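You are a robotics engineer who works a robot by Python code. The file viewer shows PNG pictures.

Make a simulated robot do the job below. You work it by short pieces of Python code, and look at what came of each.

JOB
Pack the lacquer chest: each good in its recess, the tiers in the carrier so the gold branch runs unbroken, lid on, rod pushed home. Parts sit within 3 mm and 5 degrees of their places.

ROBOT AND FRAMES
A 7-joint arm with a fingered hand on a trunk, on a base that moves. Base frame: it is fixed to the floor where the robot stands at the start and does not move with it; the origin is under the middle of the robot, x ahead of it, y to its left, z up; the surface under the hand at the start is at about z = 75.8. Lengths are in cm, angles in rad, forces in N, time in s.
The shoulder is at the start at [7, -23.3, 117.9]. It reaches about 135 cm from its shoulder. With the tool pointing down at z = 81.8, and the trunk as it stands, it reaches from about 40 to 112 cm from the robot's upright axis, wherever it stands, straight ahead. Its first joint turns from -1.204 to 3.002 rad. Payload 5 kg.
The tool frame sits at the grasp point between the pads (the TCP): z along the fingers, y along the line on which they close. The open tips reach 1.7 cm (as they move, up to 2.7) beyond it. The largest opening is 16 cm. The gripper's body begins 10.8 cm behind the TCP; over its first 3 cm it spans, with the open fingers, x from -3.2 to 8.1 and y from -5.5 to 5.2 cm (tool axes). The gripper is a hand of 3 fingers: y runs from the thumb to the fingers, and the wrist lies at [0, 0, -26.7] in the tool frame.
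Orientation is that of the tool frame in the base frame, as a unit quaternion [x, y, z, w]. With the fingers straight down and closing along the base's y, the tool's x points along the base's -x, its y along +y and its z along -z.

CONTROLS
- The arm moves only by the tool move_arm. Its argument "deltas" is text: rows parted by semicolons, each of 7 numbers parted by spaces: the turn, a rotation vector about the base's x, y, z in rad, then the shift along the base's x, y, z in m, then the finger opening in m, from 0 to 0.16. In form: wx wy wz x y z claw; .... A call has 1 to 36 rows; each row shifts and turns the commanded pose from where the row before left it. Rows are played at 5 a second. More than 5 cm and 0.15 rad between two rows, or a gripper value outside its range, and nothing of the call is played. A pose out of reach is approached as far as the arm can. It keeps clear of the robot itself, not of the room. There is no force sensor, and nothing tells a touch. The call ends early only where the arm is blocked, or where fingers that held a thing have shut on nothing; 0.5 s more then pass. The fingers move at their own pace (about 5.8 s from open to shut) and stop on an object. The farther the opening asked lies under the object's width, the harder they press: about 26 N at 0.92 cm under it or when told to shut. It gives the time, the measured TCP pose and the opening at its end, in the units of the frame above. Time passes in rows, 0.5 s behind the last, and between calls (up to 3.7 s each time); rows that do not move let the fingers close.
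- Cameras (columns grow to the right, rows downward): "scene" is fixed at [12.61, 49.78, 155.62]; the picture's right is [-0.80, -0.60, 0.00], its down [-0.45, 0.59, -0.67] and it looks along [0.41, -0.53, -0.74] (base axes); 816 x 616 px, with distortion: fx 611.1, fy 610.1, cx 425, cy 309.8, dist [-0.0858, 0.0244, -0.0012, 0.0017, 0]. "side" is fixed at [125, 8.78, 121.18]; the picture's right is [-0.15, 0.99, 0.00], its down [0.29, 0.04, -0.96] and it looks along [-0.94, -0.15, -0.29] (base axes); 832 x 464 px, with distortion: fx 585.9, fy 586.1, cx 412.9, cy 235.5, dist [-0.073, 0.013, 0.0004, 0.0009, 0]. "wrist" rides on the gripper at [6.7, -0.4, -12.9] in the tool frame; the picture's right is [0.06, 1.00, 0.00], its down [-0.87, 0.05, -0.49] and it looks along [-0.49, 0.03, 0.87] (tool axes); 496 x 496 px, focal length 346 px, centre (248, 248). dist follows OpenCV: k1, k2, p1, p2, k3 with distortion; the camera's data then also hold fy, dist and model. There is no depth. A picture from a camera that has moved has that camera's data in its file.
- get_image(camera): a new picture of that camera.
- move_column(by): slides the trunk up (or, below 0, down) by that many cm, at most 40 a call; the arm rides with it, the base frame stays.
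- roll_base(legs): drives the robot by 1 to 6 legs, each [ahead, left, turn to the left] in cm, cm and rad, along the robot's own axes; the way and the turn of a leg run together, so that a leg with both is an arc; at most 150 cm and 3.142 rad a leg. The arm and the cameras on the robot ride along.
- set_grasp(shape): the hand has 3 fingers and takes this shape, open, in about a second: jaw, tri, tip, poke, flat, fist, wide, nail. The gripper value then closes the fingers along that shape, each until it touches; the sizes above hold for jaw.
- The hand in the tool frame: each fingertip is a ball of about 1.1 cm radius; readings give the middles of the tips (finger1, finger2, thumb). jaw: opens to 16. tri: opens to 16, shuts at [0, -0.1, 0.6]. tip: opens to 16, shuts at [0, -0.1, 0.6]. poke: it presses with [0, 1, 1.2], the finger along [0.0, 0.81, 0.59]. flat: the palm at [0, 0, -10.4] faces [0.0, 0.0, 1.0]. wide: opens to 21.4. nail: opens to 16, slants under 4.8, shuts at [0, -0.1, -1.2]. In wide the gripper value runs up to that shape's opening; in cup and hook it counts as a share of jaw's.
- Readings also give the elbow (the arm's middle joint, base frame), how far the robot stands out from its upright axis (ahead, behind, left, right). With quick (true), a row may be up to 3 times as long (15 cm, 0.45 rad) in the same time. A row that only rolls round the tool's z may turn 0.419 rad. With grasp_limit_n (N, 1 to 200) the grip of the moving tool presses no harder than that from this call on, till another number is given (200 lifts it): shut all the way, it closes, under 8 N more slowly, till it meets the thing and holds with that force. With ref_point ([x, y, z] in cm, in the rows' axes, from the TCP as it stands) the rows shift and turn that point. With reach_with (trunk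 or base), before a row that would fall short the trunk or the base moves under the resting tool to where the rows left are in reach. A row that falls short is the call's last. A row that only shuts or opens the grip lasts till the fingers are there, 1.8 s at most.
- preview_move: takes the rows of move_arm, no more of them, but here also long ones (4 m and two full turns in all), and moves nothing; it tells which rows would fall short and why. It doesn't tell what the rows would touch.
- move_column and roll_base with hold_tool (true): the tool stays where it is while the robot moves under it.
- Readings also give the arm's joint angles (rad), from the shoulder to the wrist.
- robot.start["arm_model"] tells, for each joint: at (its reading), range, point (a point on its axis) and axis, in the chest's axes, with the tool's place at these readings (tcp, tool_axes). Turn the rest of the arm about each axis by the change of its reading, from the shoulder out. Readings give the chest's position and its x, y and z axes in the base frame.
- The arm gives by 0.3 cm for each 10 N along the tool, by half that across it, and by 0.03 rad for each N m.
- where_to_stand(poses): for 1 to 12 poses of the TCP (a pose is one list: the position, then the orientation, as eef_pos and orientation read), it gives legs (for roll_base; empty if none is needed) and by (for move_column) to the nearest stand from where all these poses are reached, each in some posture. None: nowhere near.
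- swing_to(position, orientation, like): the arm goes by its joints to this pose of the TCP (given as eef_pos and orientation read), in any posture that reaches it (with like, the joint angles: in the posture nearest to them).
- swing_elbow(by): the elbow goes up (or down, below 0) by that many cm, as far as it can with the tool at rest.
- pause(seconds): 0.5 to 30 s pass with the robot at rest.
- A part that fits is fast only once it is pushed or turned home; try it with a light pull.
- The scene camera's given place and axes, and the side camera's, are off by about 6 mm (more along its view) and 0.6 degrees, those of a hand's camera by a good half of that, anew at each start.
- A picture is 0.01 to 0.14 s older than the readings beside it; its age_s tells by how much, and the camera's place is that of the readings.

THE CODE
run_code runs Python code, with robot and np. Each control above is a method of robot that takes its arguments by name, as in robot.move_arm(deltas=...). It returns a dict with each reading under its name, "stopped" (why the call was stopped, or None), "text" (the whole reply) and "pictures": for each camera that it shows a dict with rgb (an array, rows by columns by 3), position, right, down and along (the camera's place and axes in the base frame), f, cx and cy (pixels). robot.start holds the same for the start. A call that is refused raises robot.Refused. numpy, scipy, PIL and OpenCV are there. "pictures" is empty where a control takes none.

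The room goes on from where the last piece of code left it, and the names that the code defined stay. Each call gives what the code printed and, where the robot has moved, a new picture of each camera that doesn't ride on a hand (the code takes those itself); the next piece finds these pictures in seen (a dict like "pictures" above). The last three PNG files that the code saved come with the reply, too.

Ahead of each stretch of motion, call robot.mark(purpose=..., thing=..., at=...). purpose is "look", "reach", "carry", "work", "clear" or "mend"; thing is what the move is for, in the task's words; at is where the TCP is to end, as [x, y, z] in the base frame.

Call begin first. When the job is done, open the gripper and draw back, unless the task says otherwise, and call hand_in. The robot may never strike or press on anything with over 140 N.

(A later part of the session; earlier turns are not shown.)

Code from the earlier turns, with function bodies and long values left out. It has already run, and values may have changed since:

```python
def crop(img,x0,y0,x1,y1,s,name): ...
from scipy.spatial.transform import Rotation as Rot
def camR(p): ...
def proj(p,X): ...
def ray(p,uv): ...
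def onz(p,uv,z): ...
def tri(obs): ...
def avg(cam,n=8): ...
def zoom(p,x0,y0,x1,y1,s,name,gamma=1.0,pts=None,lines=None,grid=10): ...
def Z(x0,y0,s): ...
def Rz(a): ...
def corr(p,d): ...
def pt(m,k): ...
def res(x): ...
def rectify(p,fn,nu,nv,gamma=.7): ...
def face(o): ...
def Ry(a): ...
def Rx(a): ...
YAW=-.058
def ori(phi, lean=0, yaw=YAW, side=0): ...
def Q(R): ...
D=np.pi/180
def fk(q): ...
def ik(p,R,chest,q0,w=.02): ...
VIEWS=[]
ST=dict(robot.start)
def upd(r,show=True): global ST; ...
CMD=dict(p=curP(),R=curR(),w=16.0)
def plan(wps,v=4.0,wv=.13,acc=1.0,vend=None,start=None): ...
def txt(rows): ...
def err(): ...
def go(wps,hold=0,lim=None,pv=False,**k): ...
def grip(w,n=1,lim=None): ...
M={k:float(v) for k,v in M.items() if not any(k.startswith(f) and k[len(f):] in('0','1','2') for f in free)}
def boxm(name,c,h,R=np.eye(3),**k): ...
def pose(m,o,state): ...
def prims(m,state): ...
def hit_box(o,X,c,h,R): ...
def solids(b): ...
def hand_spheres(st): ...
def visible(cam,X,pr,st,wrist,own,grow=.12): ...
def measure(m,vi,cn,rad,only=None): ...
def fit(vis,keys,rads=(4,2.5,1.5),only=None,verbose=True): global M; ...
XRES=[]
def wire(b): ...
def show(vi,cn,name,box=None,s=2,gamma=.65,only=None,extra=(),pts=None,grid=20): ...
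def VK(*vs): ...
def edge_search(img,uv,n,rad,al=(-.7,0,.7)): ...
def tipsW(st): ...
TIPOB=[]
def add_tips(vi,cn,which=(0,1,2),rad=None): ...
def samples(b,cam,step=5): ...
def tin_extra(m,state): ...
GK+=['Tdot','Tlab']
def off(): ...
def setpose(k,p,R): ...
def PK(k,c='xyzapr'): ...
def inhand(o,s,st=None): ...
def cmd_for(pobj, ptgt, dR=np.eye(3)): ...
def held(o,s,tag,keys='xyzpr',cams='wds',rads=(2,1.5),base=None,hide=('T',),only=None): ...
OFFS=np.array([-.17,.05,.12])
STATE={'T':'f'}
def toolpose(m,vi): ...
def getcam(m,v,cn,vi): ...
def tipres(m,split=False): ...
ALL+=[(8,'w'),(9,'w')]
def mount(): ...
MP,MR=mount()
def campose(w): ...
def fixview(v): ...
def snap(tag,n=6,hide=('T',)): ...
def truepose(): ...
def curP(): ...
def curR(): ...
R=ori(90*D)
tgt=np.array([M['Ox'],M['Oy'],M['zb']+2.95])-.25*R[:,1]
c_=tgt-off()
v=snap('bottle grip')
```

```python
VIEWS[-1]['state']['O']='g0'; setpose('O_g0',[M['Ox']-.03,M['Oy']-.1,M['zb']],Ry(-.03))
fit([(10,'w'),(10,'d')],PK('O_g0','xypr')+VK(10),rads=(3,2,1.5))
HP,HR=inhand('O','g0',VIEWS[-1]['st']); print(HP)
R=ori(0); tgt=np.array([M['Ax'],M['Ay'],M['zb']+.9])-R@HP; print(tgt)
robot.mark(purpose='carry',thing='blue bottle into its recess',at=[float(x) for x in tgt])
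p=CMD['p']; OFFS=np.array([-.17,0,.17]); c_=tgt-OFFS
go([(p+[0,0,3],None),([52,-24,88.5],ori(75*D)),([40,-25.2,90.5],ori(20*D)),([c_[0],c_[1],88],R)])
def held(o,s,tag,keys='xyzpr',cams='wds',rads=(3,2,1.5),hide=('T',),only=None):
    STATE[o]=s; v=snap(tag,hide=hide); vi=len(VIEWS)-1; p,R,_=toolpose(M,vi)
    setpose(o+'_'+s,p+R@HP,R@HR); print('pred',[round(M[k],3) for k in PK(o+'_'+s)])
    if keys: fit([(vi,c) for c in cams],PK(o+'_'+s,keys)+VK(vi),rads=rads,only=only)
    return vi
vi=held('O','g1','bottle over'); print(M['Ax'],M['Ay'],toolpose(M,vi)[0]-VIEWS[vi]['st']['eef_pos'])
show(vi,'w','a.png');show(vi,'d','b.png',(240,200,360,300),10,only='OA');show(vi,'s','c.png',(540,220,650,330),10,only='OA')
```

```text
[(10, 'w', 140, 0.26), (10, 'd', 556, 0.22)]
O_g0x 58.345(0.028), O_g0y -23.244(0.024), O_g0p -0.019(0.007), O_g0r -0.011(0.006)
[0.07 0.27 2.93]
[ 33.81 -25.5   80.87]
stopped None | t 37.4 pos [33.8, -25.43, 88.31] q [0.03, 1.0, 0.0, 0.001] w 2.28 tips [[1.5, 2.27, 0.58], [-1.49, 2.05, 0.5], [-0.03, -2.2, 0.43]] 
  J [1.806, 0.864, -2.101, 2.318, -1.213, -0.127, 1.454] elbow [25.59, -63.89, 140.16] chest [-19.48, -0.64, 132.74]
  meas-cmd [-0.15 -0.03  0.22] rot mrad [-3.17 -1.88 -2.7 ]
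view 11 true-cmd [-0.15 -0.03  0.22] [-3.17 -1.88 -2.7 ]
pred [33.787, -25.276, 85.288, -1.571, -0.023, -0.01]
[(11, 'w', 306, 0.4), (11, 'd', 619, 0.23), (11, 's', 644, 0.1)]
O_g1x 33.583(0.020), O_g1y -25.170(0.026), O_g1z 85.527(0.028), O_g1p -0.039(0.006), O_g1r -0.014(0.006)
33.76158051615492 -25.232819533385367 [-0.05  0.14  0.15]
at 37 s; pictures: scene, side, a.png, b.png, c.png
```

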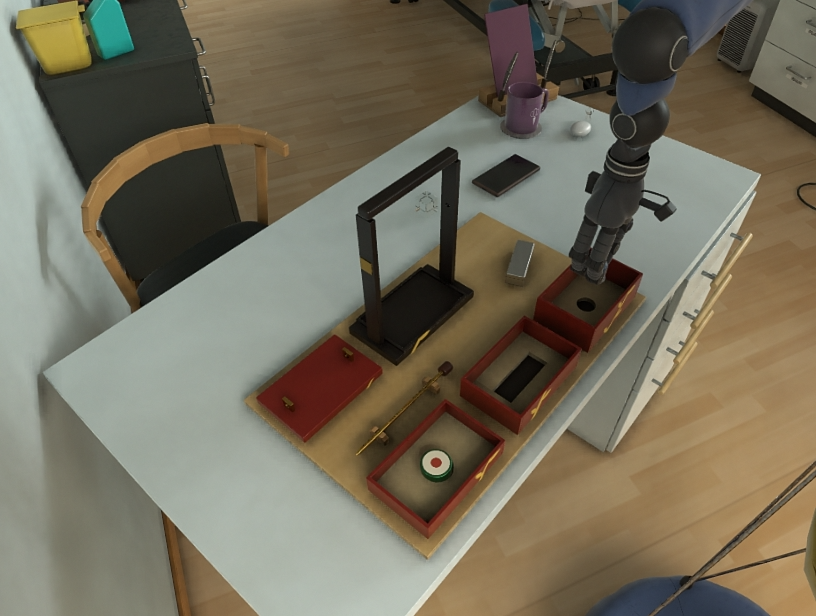

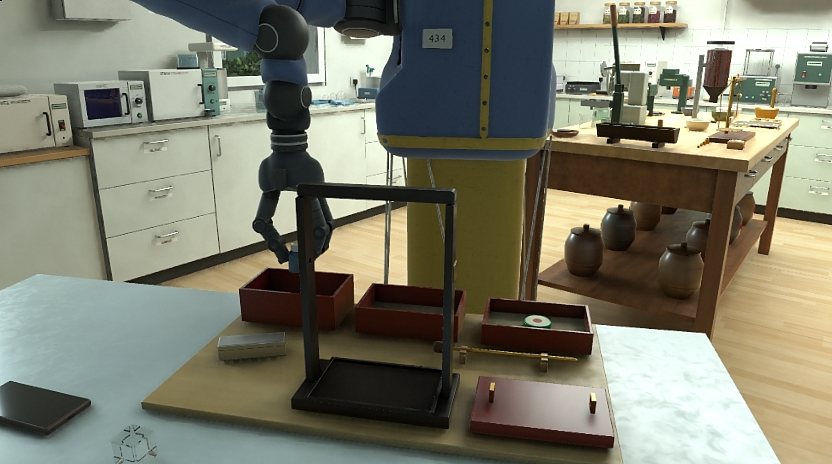

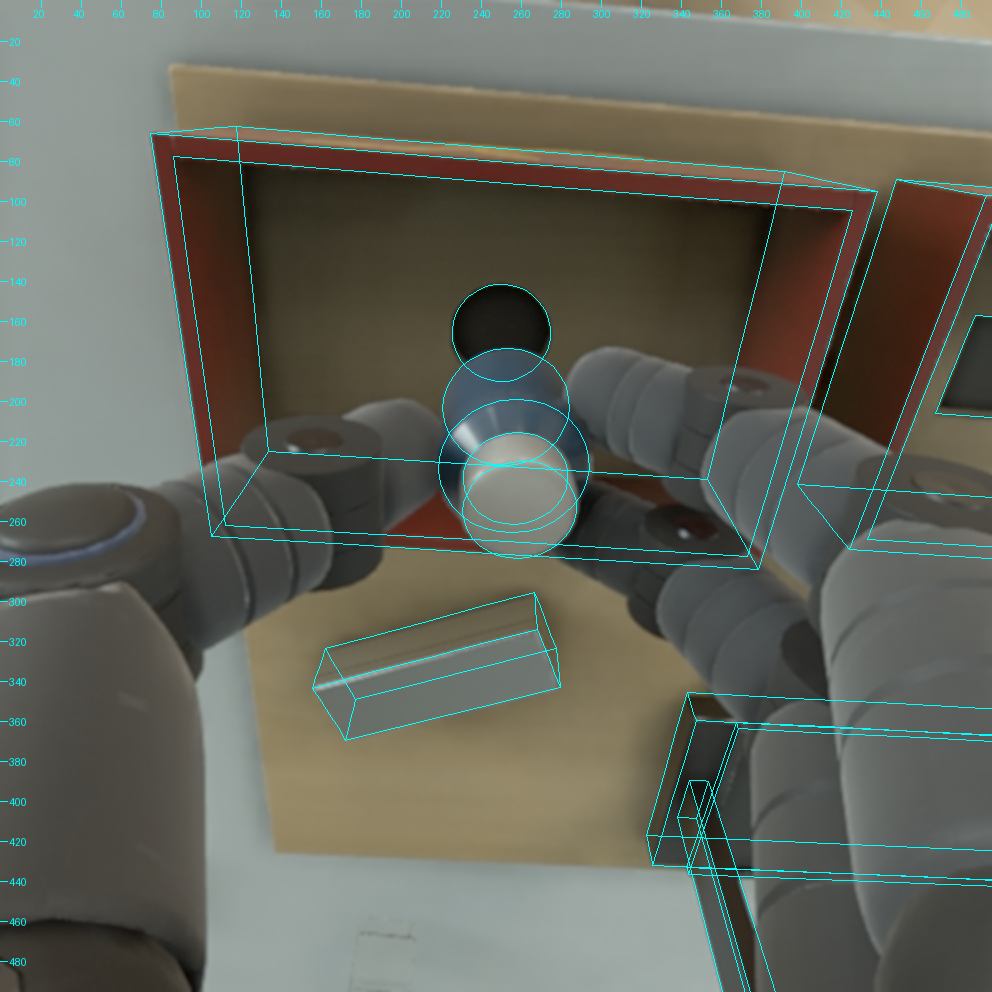

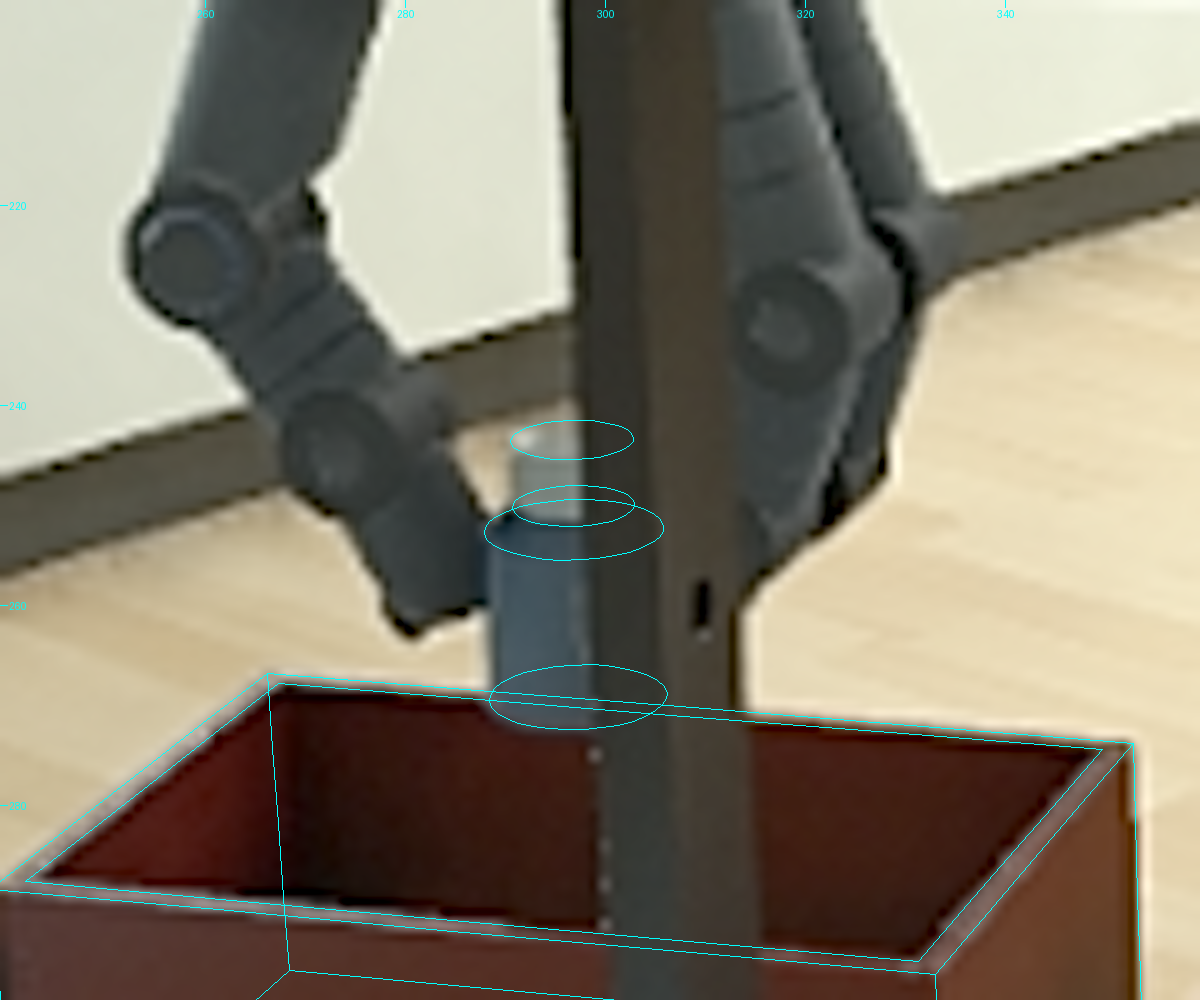

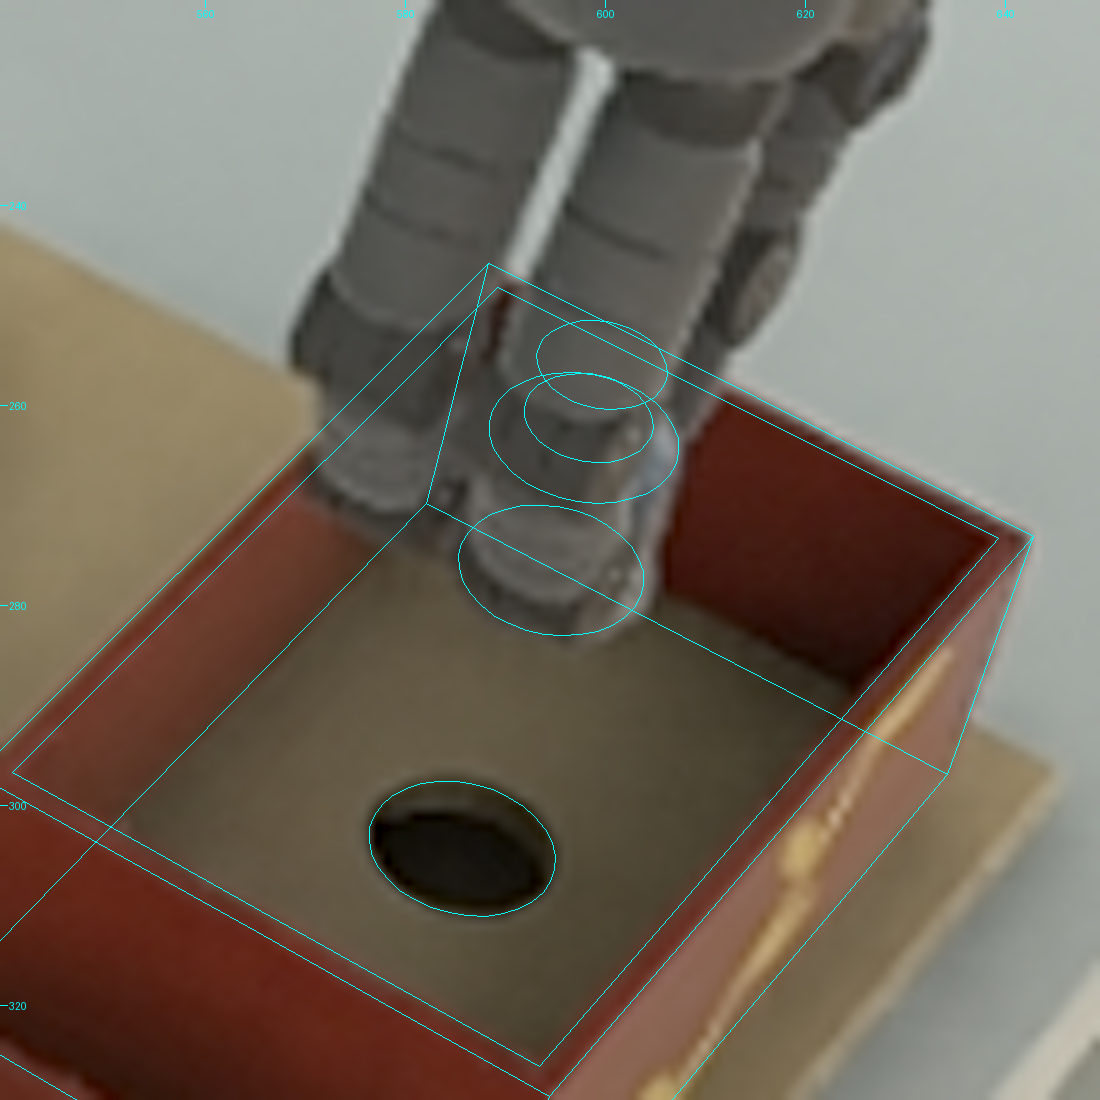

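```python
def refit(extra=(),rads=(1.5,1.5),verbose=True):
    XRES[:]=[tipres]; vs=sorted({vi for vi,_ in ALL})
    OB=fit(ALL,GK+VK(*vs)+list(extra),rads=rads,verbose=verbose); XRES[:]=[]
    if verbose:
        for vi in vs: print(vi,toolpose(M,vi)[0]-VIEWS[vi]['st']['eef_pos'],1000*Rot.from_matrix(toolpose(M,vi)[2]).as_rotvec())
ALL+=[(11,'w')]; GK+=PK('T_f','xyz')
refit(PK('O_g1','xyzpr'))
fit([(11,c) for c in 'wd'],PK('O_g1','xyzpr')+VK(11),rads=(2,1.5))
Ro,pO=pose(M,'O',STATE); HP,HR=(lambda p,R,_:(R.T@(pO-p),R.T@Ro))(*toolpose(M,11)); print(HP)
dR=Rot.from_rotvec(.8*np.cross(Ro[:,2],[0,0,1])).as_matrix(); print(Rot.from_matrix(dR).as_rotvec())
c_,R=cmd_for(pO,[M['Ax']-.03,M['Ay'],M['zb']+2.1],dR)
go([(c_+[0,0,4],R),(c_,R)],v=2.5,acc=.6)
vi=held('O','g2','bottle mouth',keys='xyz',cams='w'); print(M['Ax'],M['Ay'])
show(vi,'w','a.png',(150,120,370,320),5,gamma=.5);zoom(VIEWS[vi]['w'],150,120,370,320,5,'b.png',.5)
```

```text
[(0, 's', 661, 0.11), (0, 'd', 619, 0.22), (0, 'w', 109, 0.34), (1, 'w', 226, 0.18), (2, 'w', 431, 0.23), (3, 'w', 116, 0.14), (5, 'w', 307, 0.21), (8, 'w', 306, 0.19), (9, 'w', 217, 0.23), (11, 'w', 307, 0.35)]
zb 77.027(0.045), W 10.909(0.015), L 16.924(0.021), foot 0.379(0.025), hA 5.986(0.026), hB 4.530(0.022), hC 3.555(0.028), hL 1.427(0.025), Ax 33.735(0.047), Ay -25.238(0.046), Aa -0.059(0.002), Bx 34.925(0.031), By -4.810(0.030), Ba -0.058(0.002), Cx 36.022(0.027), Cy 15.919(0.022), Ca -0.057(0.001), Lx 59.170(0.037), Ly 15.295(0.032), La -0.059(0.002), Kx 57.408(0.038), Ky -6.119(0.035), Ka -0.058(0.002), KW 10.856(0.035), KL 20.613(0.035), Kh 1.682(0.031), cs0 -0.134(0.088), cs1 -0.247(0.091), cs2 -0.914(0.099), cs3 -0.008(0.001), cs4 -0.004(0.001), cs5 -0.001(0.001), cd0 -0.523(0.111), cd1 0.321(0.087), cd2 -0.108(0.101), cd3 -0.001(0.001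), cd4 -0.010(0.001), cd5 0.001(0.001), cw0 -0.023(0.034), cw1 0.013(0.031), cw2 0.117(0.043), cw3 -0.005(0.001), cw4 -0.005(0.001), cw5 0.005(0.001), wall 0.455(0.009), pin 8.832(0.019), pth 0.935(0.023), pw 2.807(0.021), Tx 57.904(0.058), Ty -31.702(0.054), Th 2.157(0.022), Ox 58.403(0.051), Oy -23.202(0.047), Or 1.559(0.010), Ocr 1.044(0.009), Och 4.708(0.025), Sx 48.748(0.052), Sy -27.768(0.048), Sa 0.339(0.003), SW 3.369(0.016), SL 9.997(0.026), Sh 2.430(0.026), zi 1.512(0.042), rCr 2.294(0.012), rAr 1.627(0.018), rBW 3.455(0.040), rBL 10.062(0.051), ey 6.323(0.010), eW 1.838(0.041), eT 0.539(0.016), eH 1.965(0.029), tipF 1.009(0.024), tipT 1.207(0.025), Tdot 0.743(0.005), Tlab 1.931(0.007), T_fx 36.134(0.040), T_fy 16.019(0.026), T_fz 77.780(0.104), O_g1x 33.572(0.059), O_g1y -25.158(0.052), O_g1z 85.598(0.111), O_g1p -0.034(0.006), O_g1r -0.005(0.010)
0 [0.03 0.04 0.05] [-0.1  -0.99  2.61]
1 [0.06 0.09 0.06] [ 0.87 -0.75  0.05]
2 [ 0.03 -0.   -0.  ] [0.5  0.71 0.19]
3 [ 0.   -0.01 -0.02] [-1.81  0.76 -0.02]
5 [ 0.01 -0.09 -0.14] [-0.65  2.79 -0.71]
8 [-0.02  0.04 -0.06] [-0.4   0.73 -1.07]
9 [-0.02 -0.   -0.01] [-0.79  0.84 -1.22]
11 [-0.03  0.13  0.11] [ 2.35 -2.    5.75]
[(11, 'w', 307, 0.33), (11, 'd', 621, 0.24)]
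O_g1x 33.591(0.020), O_g1y -25.172(0.024), O_g1z 85.538(0.029), O_g1p -0.038(0.006), O_g1r -0.008(0.006)
[0.23 0.23 2.79]
[ 0.03 -0.01  0.  ]
stopped None | t 39.3 pos [33.84, -25.54, 81.73] q [0.029, 0.999, 0.015, 0.004] w 2.28 tips [[1.5, 2.27, 0.58], [-1.49, 2.05, 0.5], [-0.03, -2.2, 0.43]] 
  J [1.702, 0.871, -2.138, 2.258, -1.121, -0.227, 1.37] elbow [25.49, -63.96, 135.56] chest [-19.47, -0.59, 132.55]
  meas-cmd [-0.08  0.04  0.17] rot mrad [ 0.19 -2.32  0.15]
view 12 true-cmd [-0.08  0.04  0.17] [ 0.19 -2.32  0.15]
pred [33.802, -25.284, 78.974, -1.574, -0.007, -0.003]
[(12, 'w', 229, 0.46)]
O_g2x 33.654(0.025), O_g2y -25.182(0.018), O_g2z 79.084(0.052)
33.73450056160193 -25.238378064987394
at 39 s; pictures: scene, side, a.png, b.png
```

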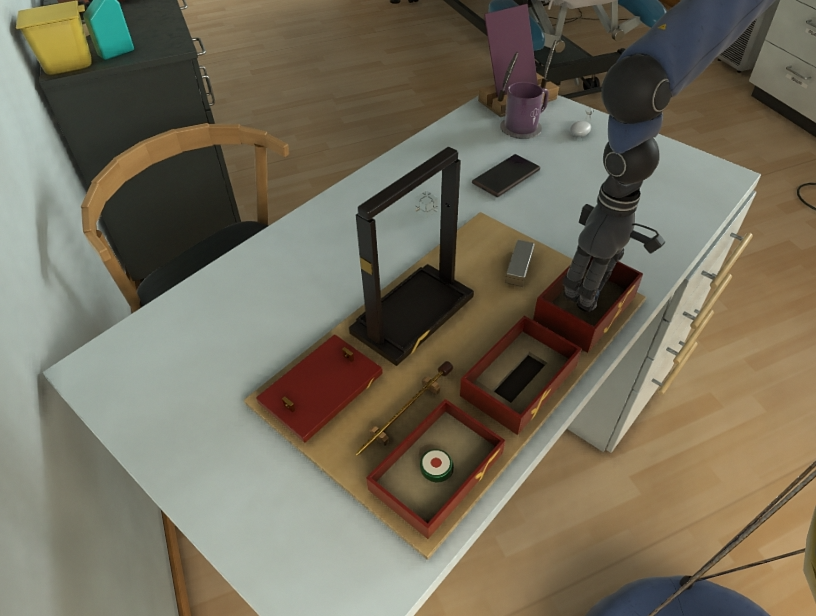

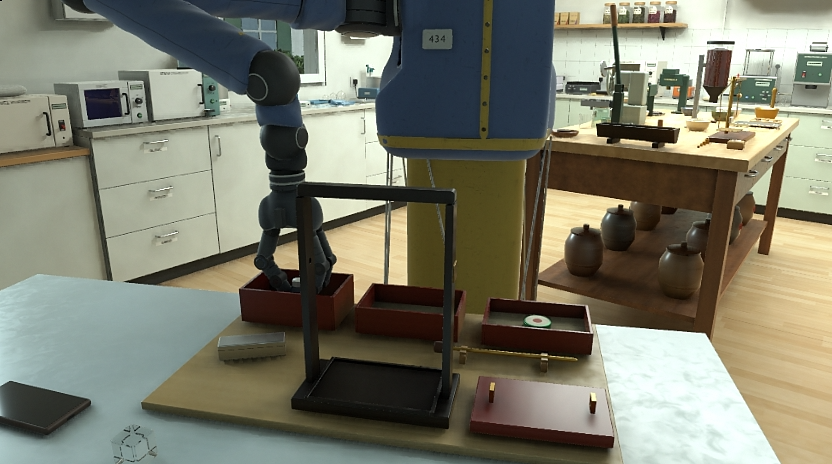

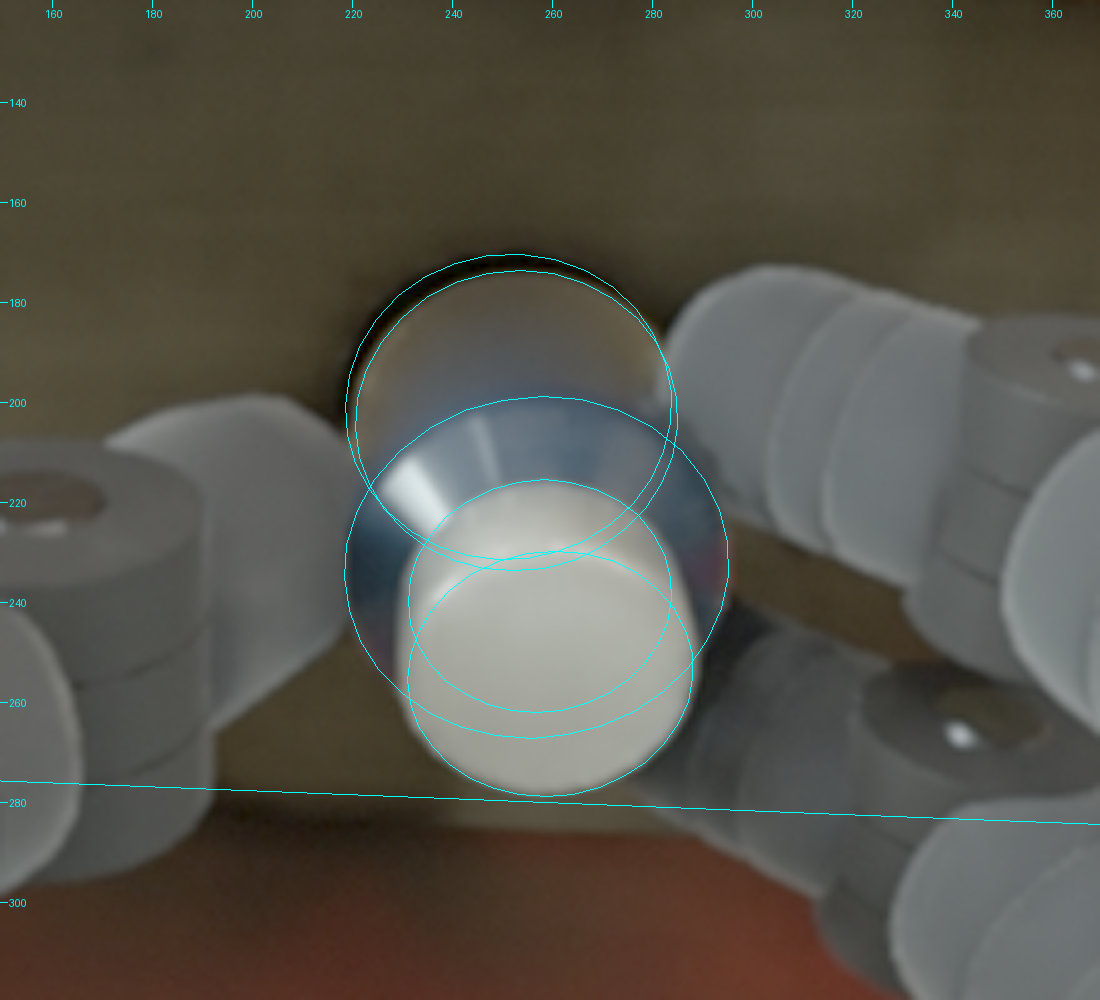

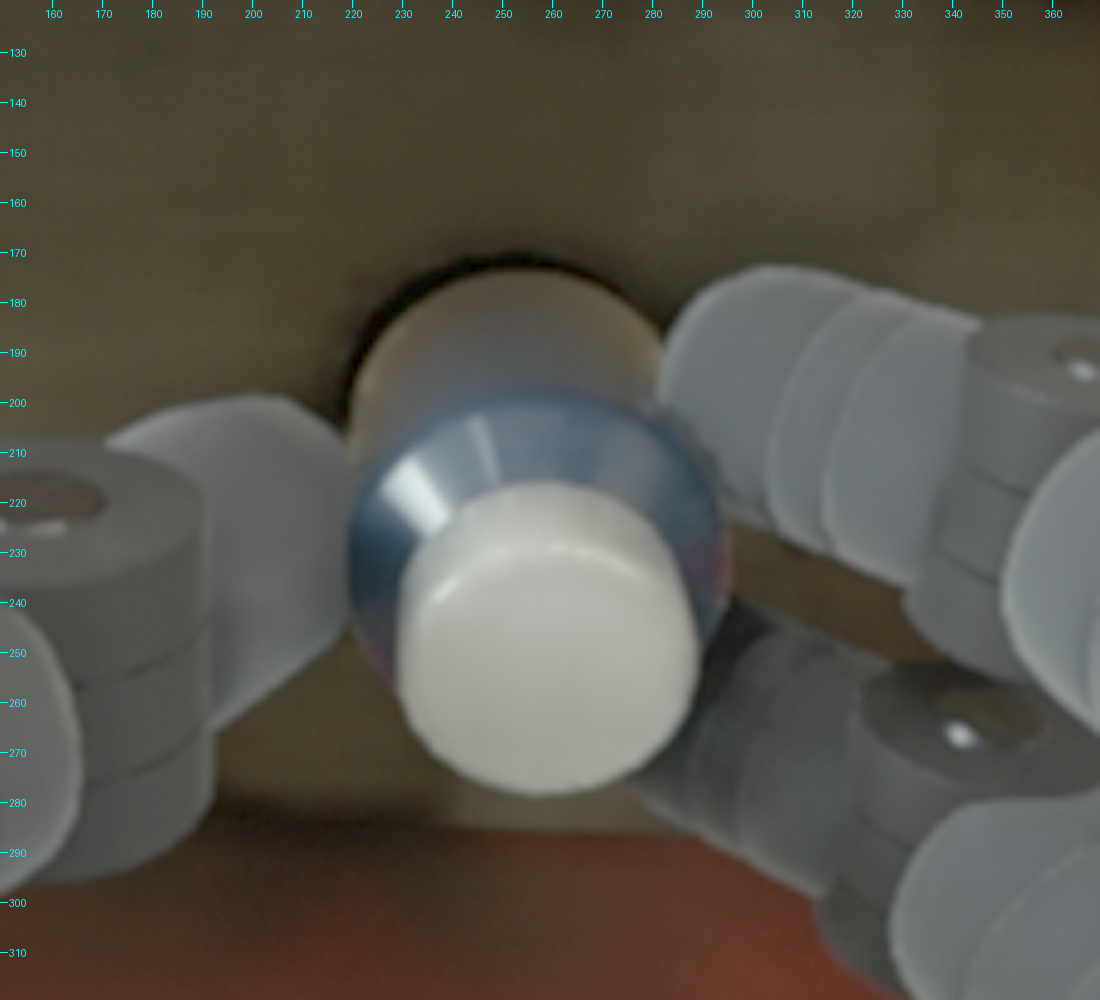

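```python
p=CMD['p']
go([(p+[.06,-.06,-.25],None),(p+[.06,-.06,-1.15],None)],v=.5,acc=.3)
vi=held('O','g3','bottle in',keys='xyz',cams='w'); print(inhand('O','g3',dict(eef_pos=toolpose(M,vi)[0],orientation=Rot.from_matrix(toolpose(M,vi)[1]).as_quat()))[0])
zoom(VIEWS[vi]['w'],150,120,370,320,5,'b.png',.5)
```

```text
stopped None | t 40.4 pos [34.0, -25.67, 80.65] q [0.029, 0.999, 0.015, 0.004] w 2.36 tips [[1.54, 2.22, 0.55], [-1.48, 2.04, 0.62], [-0.03, -2.2, 0.43]] 
  J [1.682, 0.869, -2.142, 2.244, -1.11, -0.241, 1.356] elbow [25.74, -64.11, 134.59] chest [-19.47, -0.59, 132.55]
  meas-cmd [-0.11  0.1   0.17] rot mrad [-2.32 -1.49 -0.29]
view 13 true-cmd [-0.11  0.1   0.17] [-2.32 -1.49 -0.29]
pred [33.83, -25.286, 77.816, -1.574, -0.009, -0.004]
[(13, 'w', 192, 0.28)]
O_g3x 33.812(0.044), O_g3y -25.339(0.026), O_g3z 77.830(0.074)
[0.22 0.14 2.78]
at 40 s; pictures: scene, side, b.png
```

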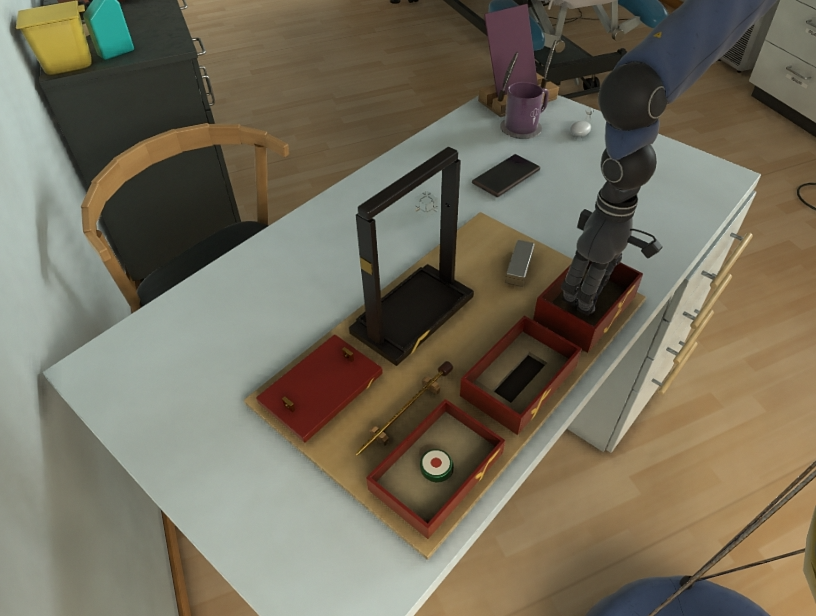

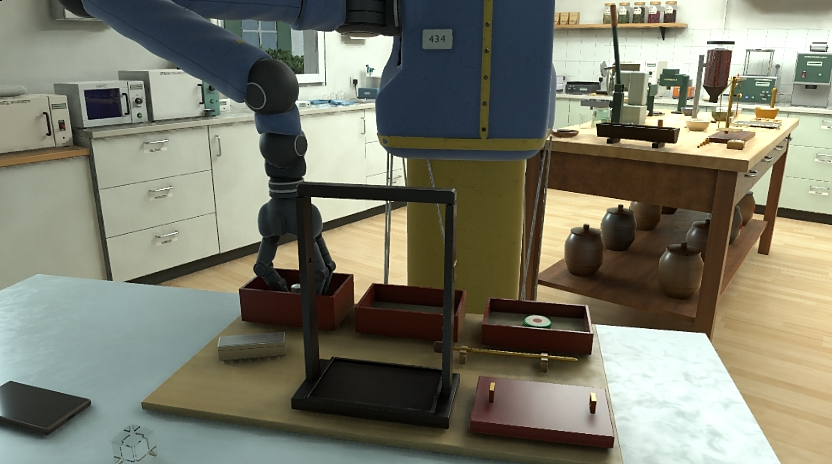

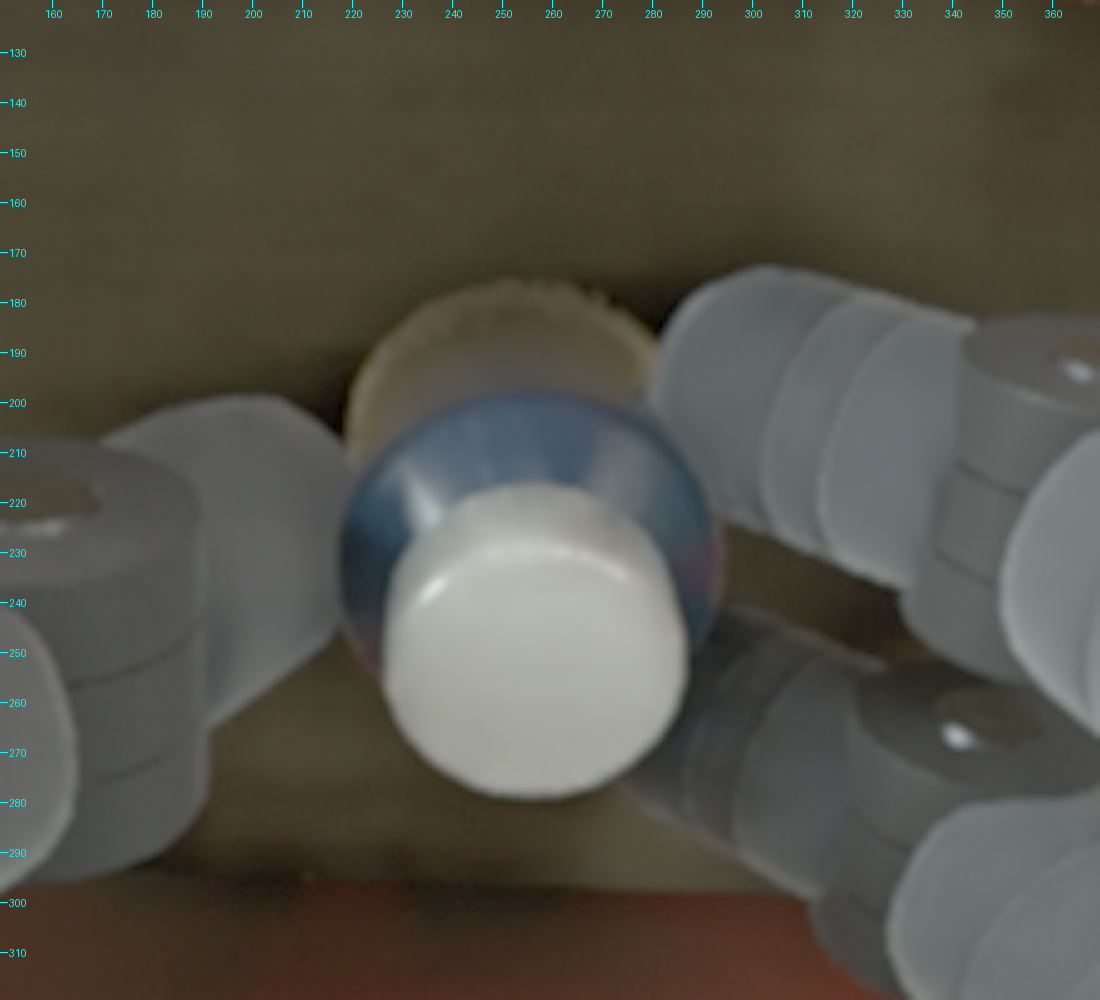

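```python
robot.mark(purpose='clear',thing='blue bottle',at=[34.,-25.6,87.])
grip(3.8)
R=ori(M['Sa']-YAW); tgt=np.array([M['Sx'],M['Sy'],M['zb']+2.5]); OFFS=np.array([-.15,-.03,.15]); c_=tgt-OFFS
robot.mark(purpose='reach',thing='silver case',at=[float(x) for x in tgt])
p=CMD['p']
go([(p+[0,0,3.5],None,3.8),(p+[1,0,7.5],None,11.4),([42,-26.6,89],ori(.25)),([c_[0],c_[1],85],R),([c_[0],c_[1],83],R)],v=2.5,acc=.8)
STATE['O']='f'; setpose('O_f',[M['Ax'],M['Ay'],M['zb']+.78],np.eye(3))
v=snap('case'); show(-1,'w','c.png'); zoom(v['d'],180,200,330,380,6,'b.png',.5)
```

```text
stopped None | t 41.6 pos [34.01, -25.67, 80.67] q [0.029, 0.999, 0.014, 0.003] w 3.76 tips [[1.55, 2.85, 0.53], [-1.49, 2.87, 0.62], [-0.04, -2.96, 0.5]] 
  J [1.682, 0.871, -2.142, 2.244, -1.11, -0.241, 1.354] elbow [25.74, -64.11, 134.59] chest [-19.47, -0.59, 132.55]
  meas-cmd [-0.1   0.11  0.17] rot mrad [-1.92 -2.18 -0.2 ]
stopped None | t 44.9 pos [48.7, -27.71, 83.1] q [-0.167, 0.986, 0.001, 0.0] w 11.06 tips [[1.56, 6.62, 0.54], [-1.47, 6.71, 0.67], [-0.02, -6.87, 0.49]] 
  J [1.744, 0.778, -2.126, 1.939, -1.127, -0.04, 0.785] elbow [29.03, -60.21, 138.36] chest [-19.4, -0.6, 132.95]
  meas-cmd [-0.3   0.07  0.21] rot mrad [-1.81  1.86 -2.2 ]
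view 14 true-cmd [-0.3   0.07  0.21] [-1.81  1.86 -2.2 ]
at 45 s; pictures: scene, side, c.png, b.png
```

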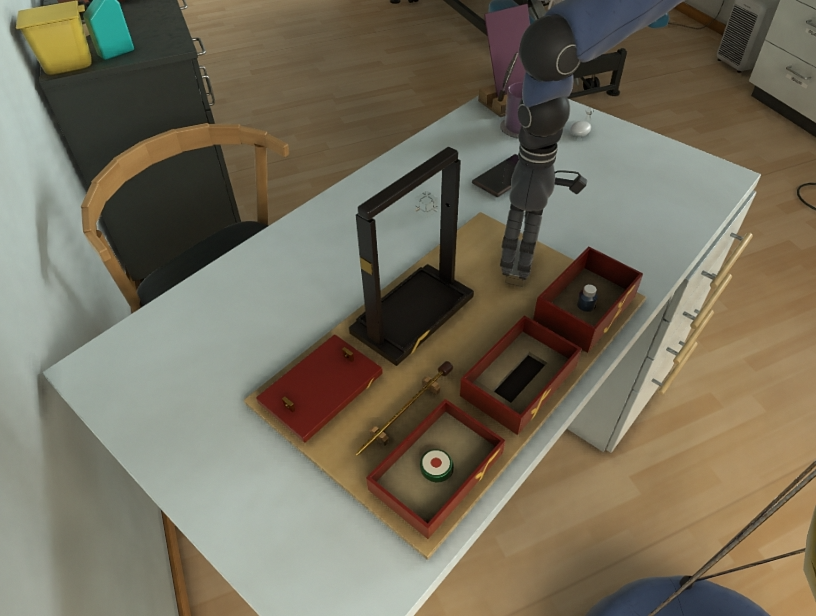

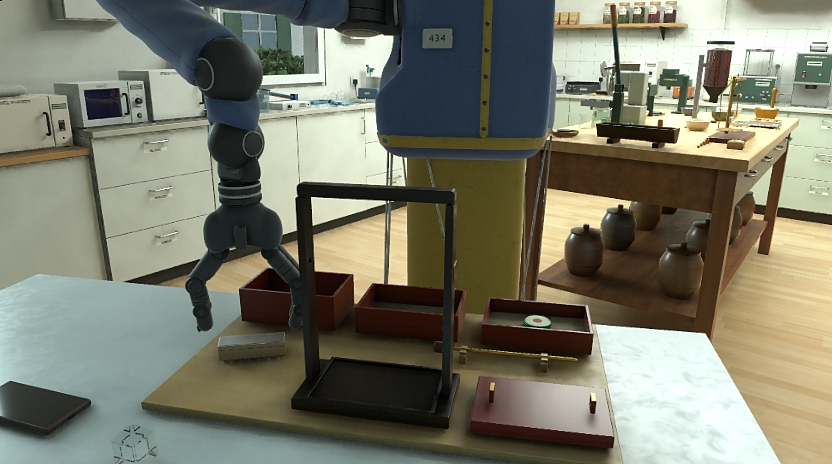

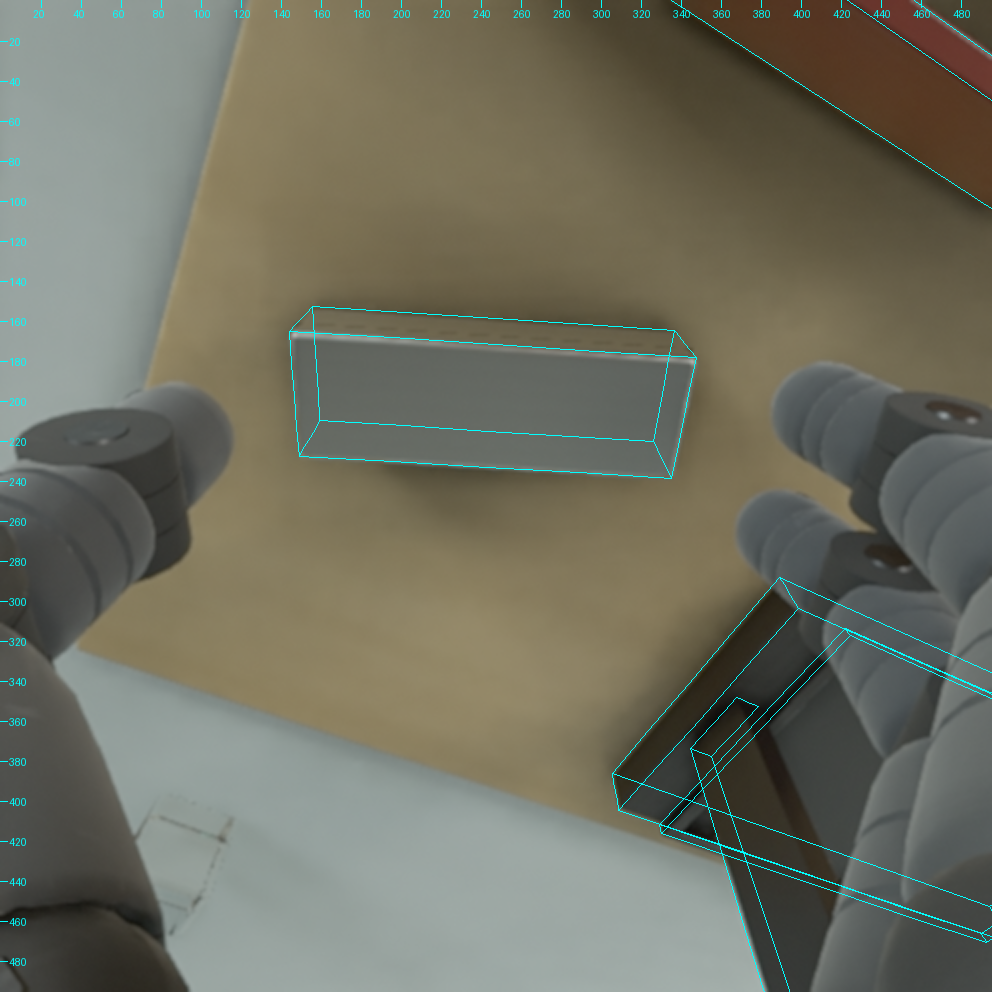

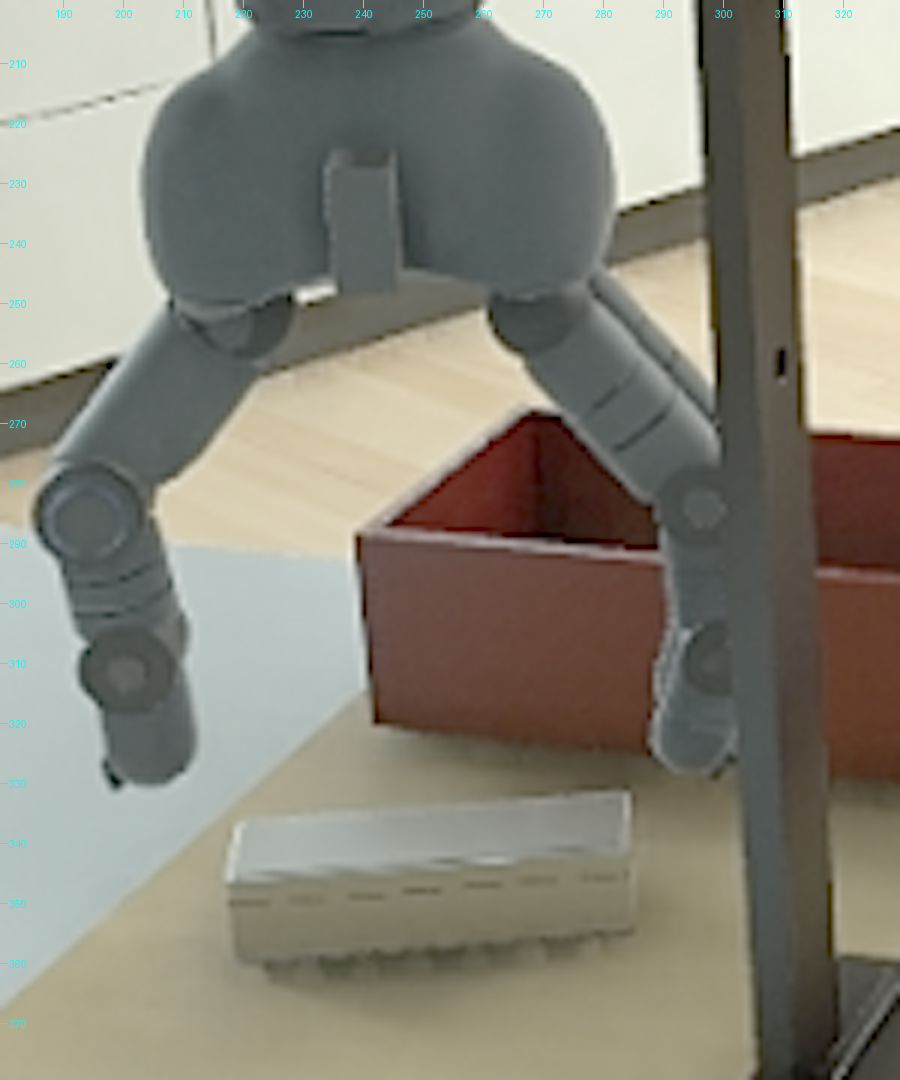

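```python
ALL+=[(14,'w')]
fit([(14,'w')],VK(14),rads=(2,1.5)); refit(verbose=False)
print({k:round(M[k],3) for k in('Sx','Sy','Sa','SW','SL','Sh','zb')})
def voff(vi=-1):
    vi%=len(VIEWS); return toolpose(M,vi)[0]-VIEWS[vi]['cmd']['p']
print(voff())
R=ori(M['Sa']-YAW); tgt=np.array([M['Sx'],M['Sy'],M['zb']+2.5]); c_=tgt-(voff()+OFFS)/2
go([(c_+[0,0,1.8],R),(c_,R)],v=2,acc=.6)
grip(0,1,lim=12)
v=snap('case grip'); show(-1,'w','c.png',(60,130,440,350),3)
```

```text
[(14, 'w', 114, 0.15)]

{'Sx': 48.739, 'Sy': -27.772, 'Sa': 0.338, 'SW': 3.372, 'SL': 10.003, 'Sh': 2.436, 'zb': 77.021}
[-0.3   0.04  0.17]
stopped None | t 46.7 pos [48.84, -27.81, 79.74] q [-0.167, 0.986, 0.0, -0.001] w 11.06 tips [[1.56, 6.62, 0.54], [-1.47, 6.71, 0.67], [-0.02, -6.87, 0.49]] 
  J [1.691, 0.77, -2.131, 1.904, -1.094, -0.073, 0.761] elbow [29.57, -60.1, 135.89] chest [-19.41, -0.6, 132.95]
  meas-cmd [-0.23 -0.05  0.35] rot mrad [-1.32  1.1  -1.19]
stopped None | t 48.5 pos [48.84, -27.81, 79.73] q [-0.167, 0.986, -0.001, -0.001] w 9.42 tips [[1.48, 5.75, 0.62], [-1.55, 5.84, 0.54], [-0.07, -6.03, 0.46]] 
  J [1.691, 0.77, -2.131, 1.904, -1.094, -0.075, 0.761] elbow [29.57, -60.1, 135.89] chest [-19.4, -0.6, 132.95]
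  meas-cmd [-0.22 -0.05  0.34] rot mrad [-1.82  0.94 -1.31]
view 15 true-cmd [-0.22 -0.05  0.34] [-1.82  0.94 -1.31]
at 49 s; pictures: scene, side, c.png
```

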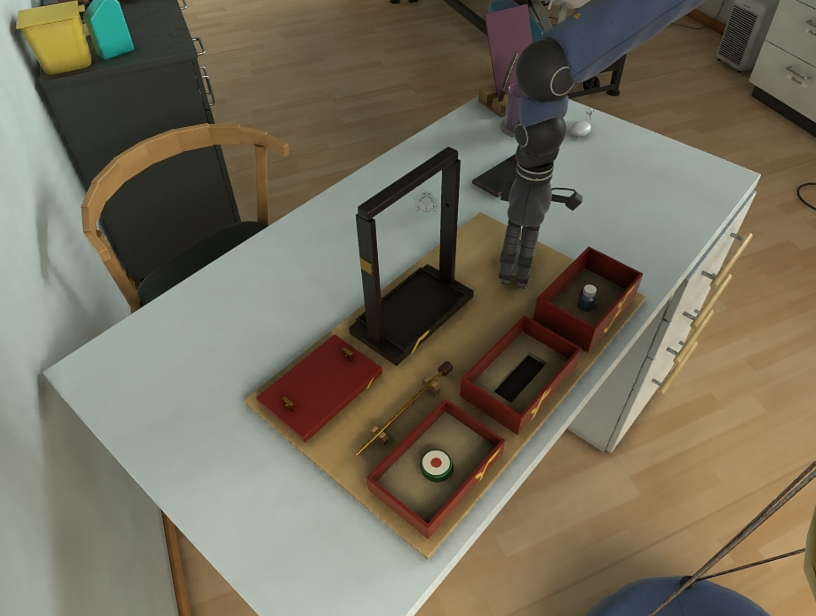

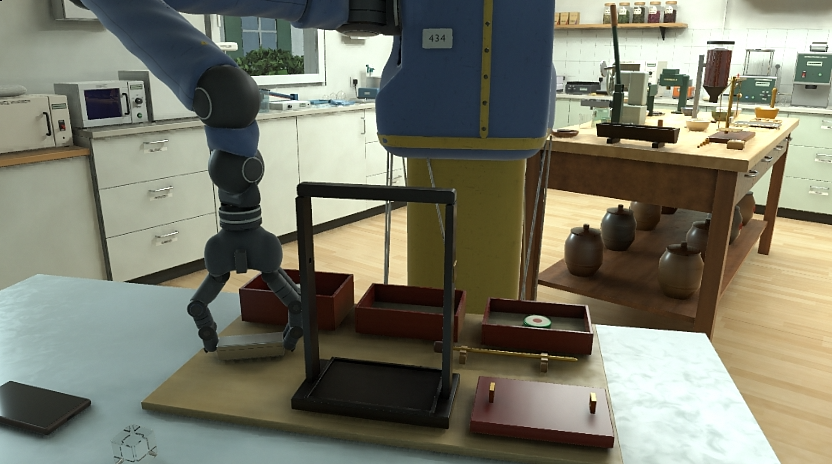

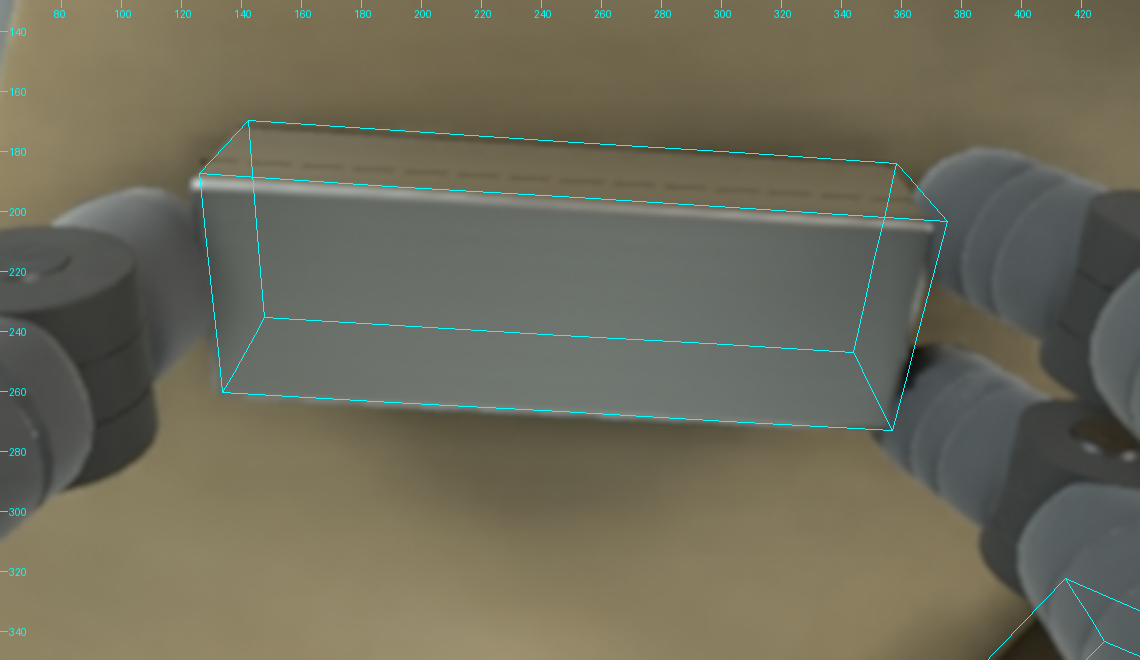

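```python
def inhand(o,vi=-1):
    vi%=len(VIEWS); Ro,po=pose(M,o,VIEWS[vi]['state']); p,R,_=toolpose(M,vi); return R.T@(po-p),R.T@Ro
VIEWS[-1]['state']['S']='g0'; setpose('S_g0',[M['Sx']+.04,M['Sy']-.12,M['zb']],Rz(M['Sa']))
fit([(15,'w'),(15,'d')],PK('S_g0','xya')+VK(15),rads=(3,2,1.5))
HP,HR=inhand('S'); print(HP,voff())
R=Rz(M['Ba'])@HR.T; tgt=np.array([M['Bx'],M['By'],M['zb']+1.1])-R@HP; print(tgt)
robot.mark(purpose='carry',thing='silver case into its recess',at=[float(x) for x in tgt])
p=CMD['p']; OFFS=np.array([-.17,0,.2]); c_=tgt-OFFS
go([(p+[0,0,4],None),([45.5,-21,88],ori(.28)),([37.5,-8,89],ori(.04)),([c_[0],c_[1],86.5],R)],acc=.8)
vi=held('S','g1','case over',keys='xyzapr'); print(M['Bx'],M['By'],M['Ba'],voff())
show(vi,'w','a.png');show(vi,'d','b.png',(345,240,475,345),9,only='SB')
```

```text
[(15, 'w', 84, 0.13), (15, 'd', 582, 0.23)]
S_g0x 48.789(0.025), S_g0y -27.932(0.043), S_g0a 0.340(0.004)
[-0.04 -0.05  2.61] [-0.23 -0.12  0.27]
[34.89 -4.76 80.73]
stopped None | t 51.8 pos [34.9, -4.73, 86.72] q [0.032, 0.999, 0.0, -0.002] w 9.38 tips [[1.48, 5.75, 0.62], [-1.52, 5.7, 0.67], [-0.07, -6.03, 0.46]] 
  J [1.695, 0.44, -1.979, 2.196, -1.218, -0.112, 1.78] elbow [39.4, -43.89, 138.15] chest [-19.28, -0.47, 133.03]
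  meas-cmd [-0.15  0.02  0.07] rot mrad [ 2.14  0.85 -3.  ]
view 16 true-cmd [-0.15  0.02  0.07] [ 2.14  0.85 -3.  ]
pred [34.939, -4.791, 83.961, -0.061, 0.001, 0.002]
[(16, 'w', 302, 0.33), (16, 'd', 595, 0.23), (16, 's', 584, 0.11)]
S_g1x 34.874(0.031), S_g1y -4.798(0.024), S_g1z 84.124(0.022), S_g1a -0.053(0.005), S_g1p -0.000(0.011), S_g1r 0.003(0.009)
34.92355585812098 -4.812657176550268 -0.0583244722988784 [-0.17  0.03  0.17]
at 52 s; pictures: scene, side, a.png, b.png
```

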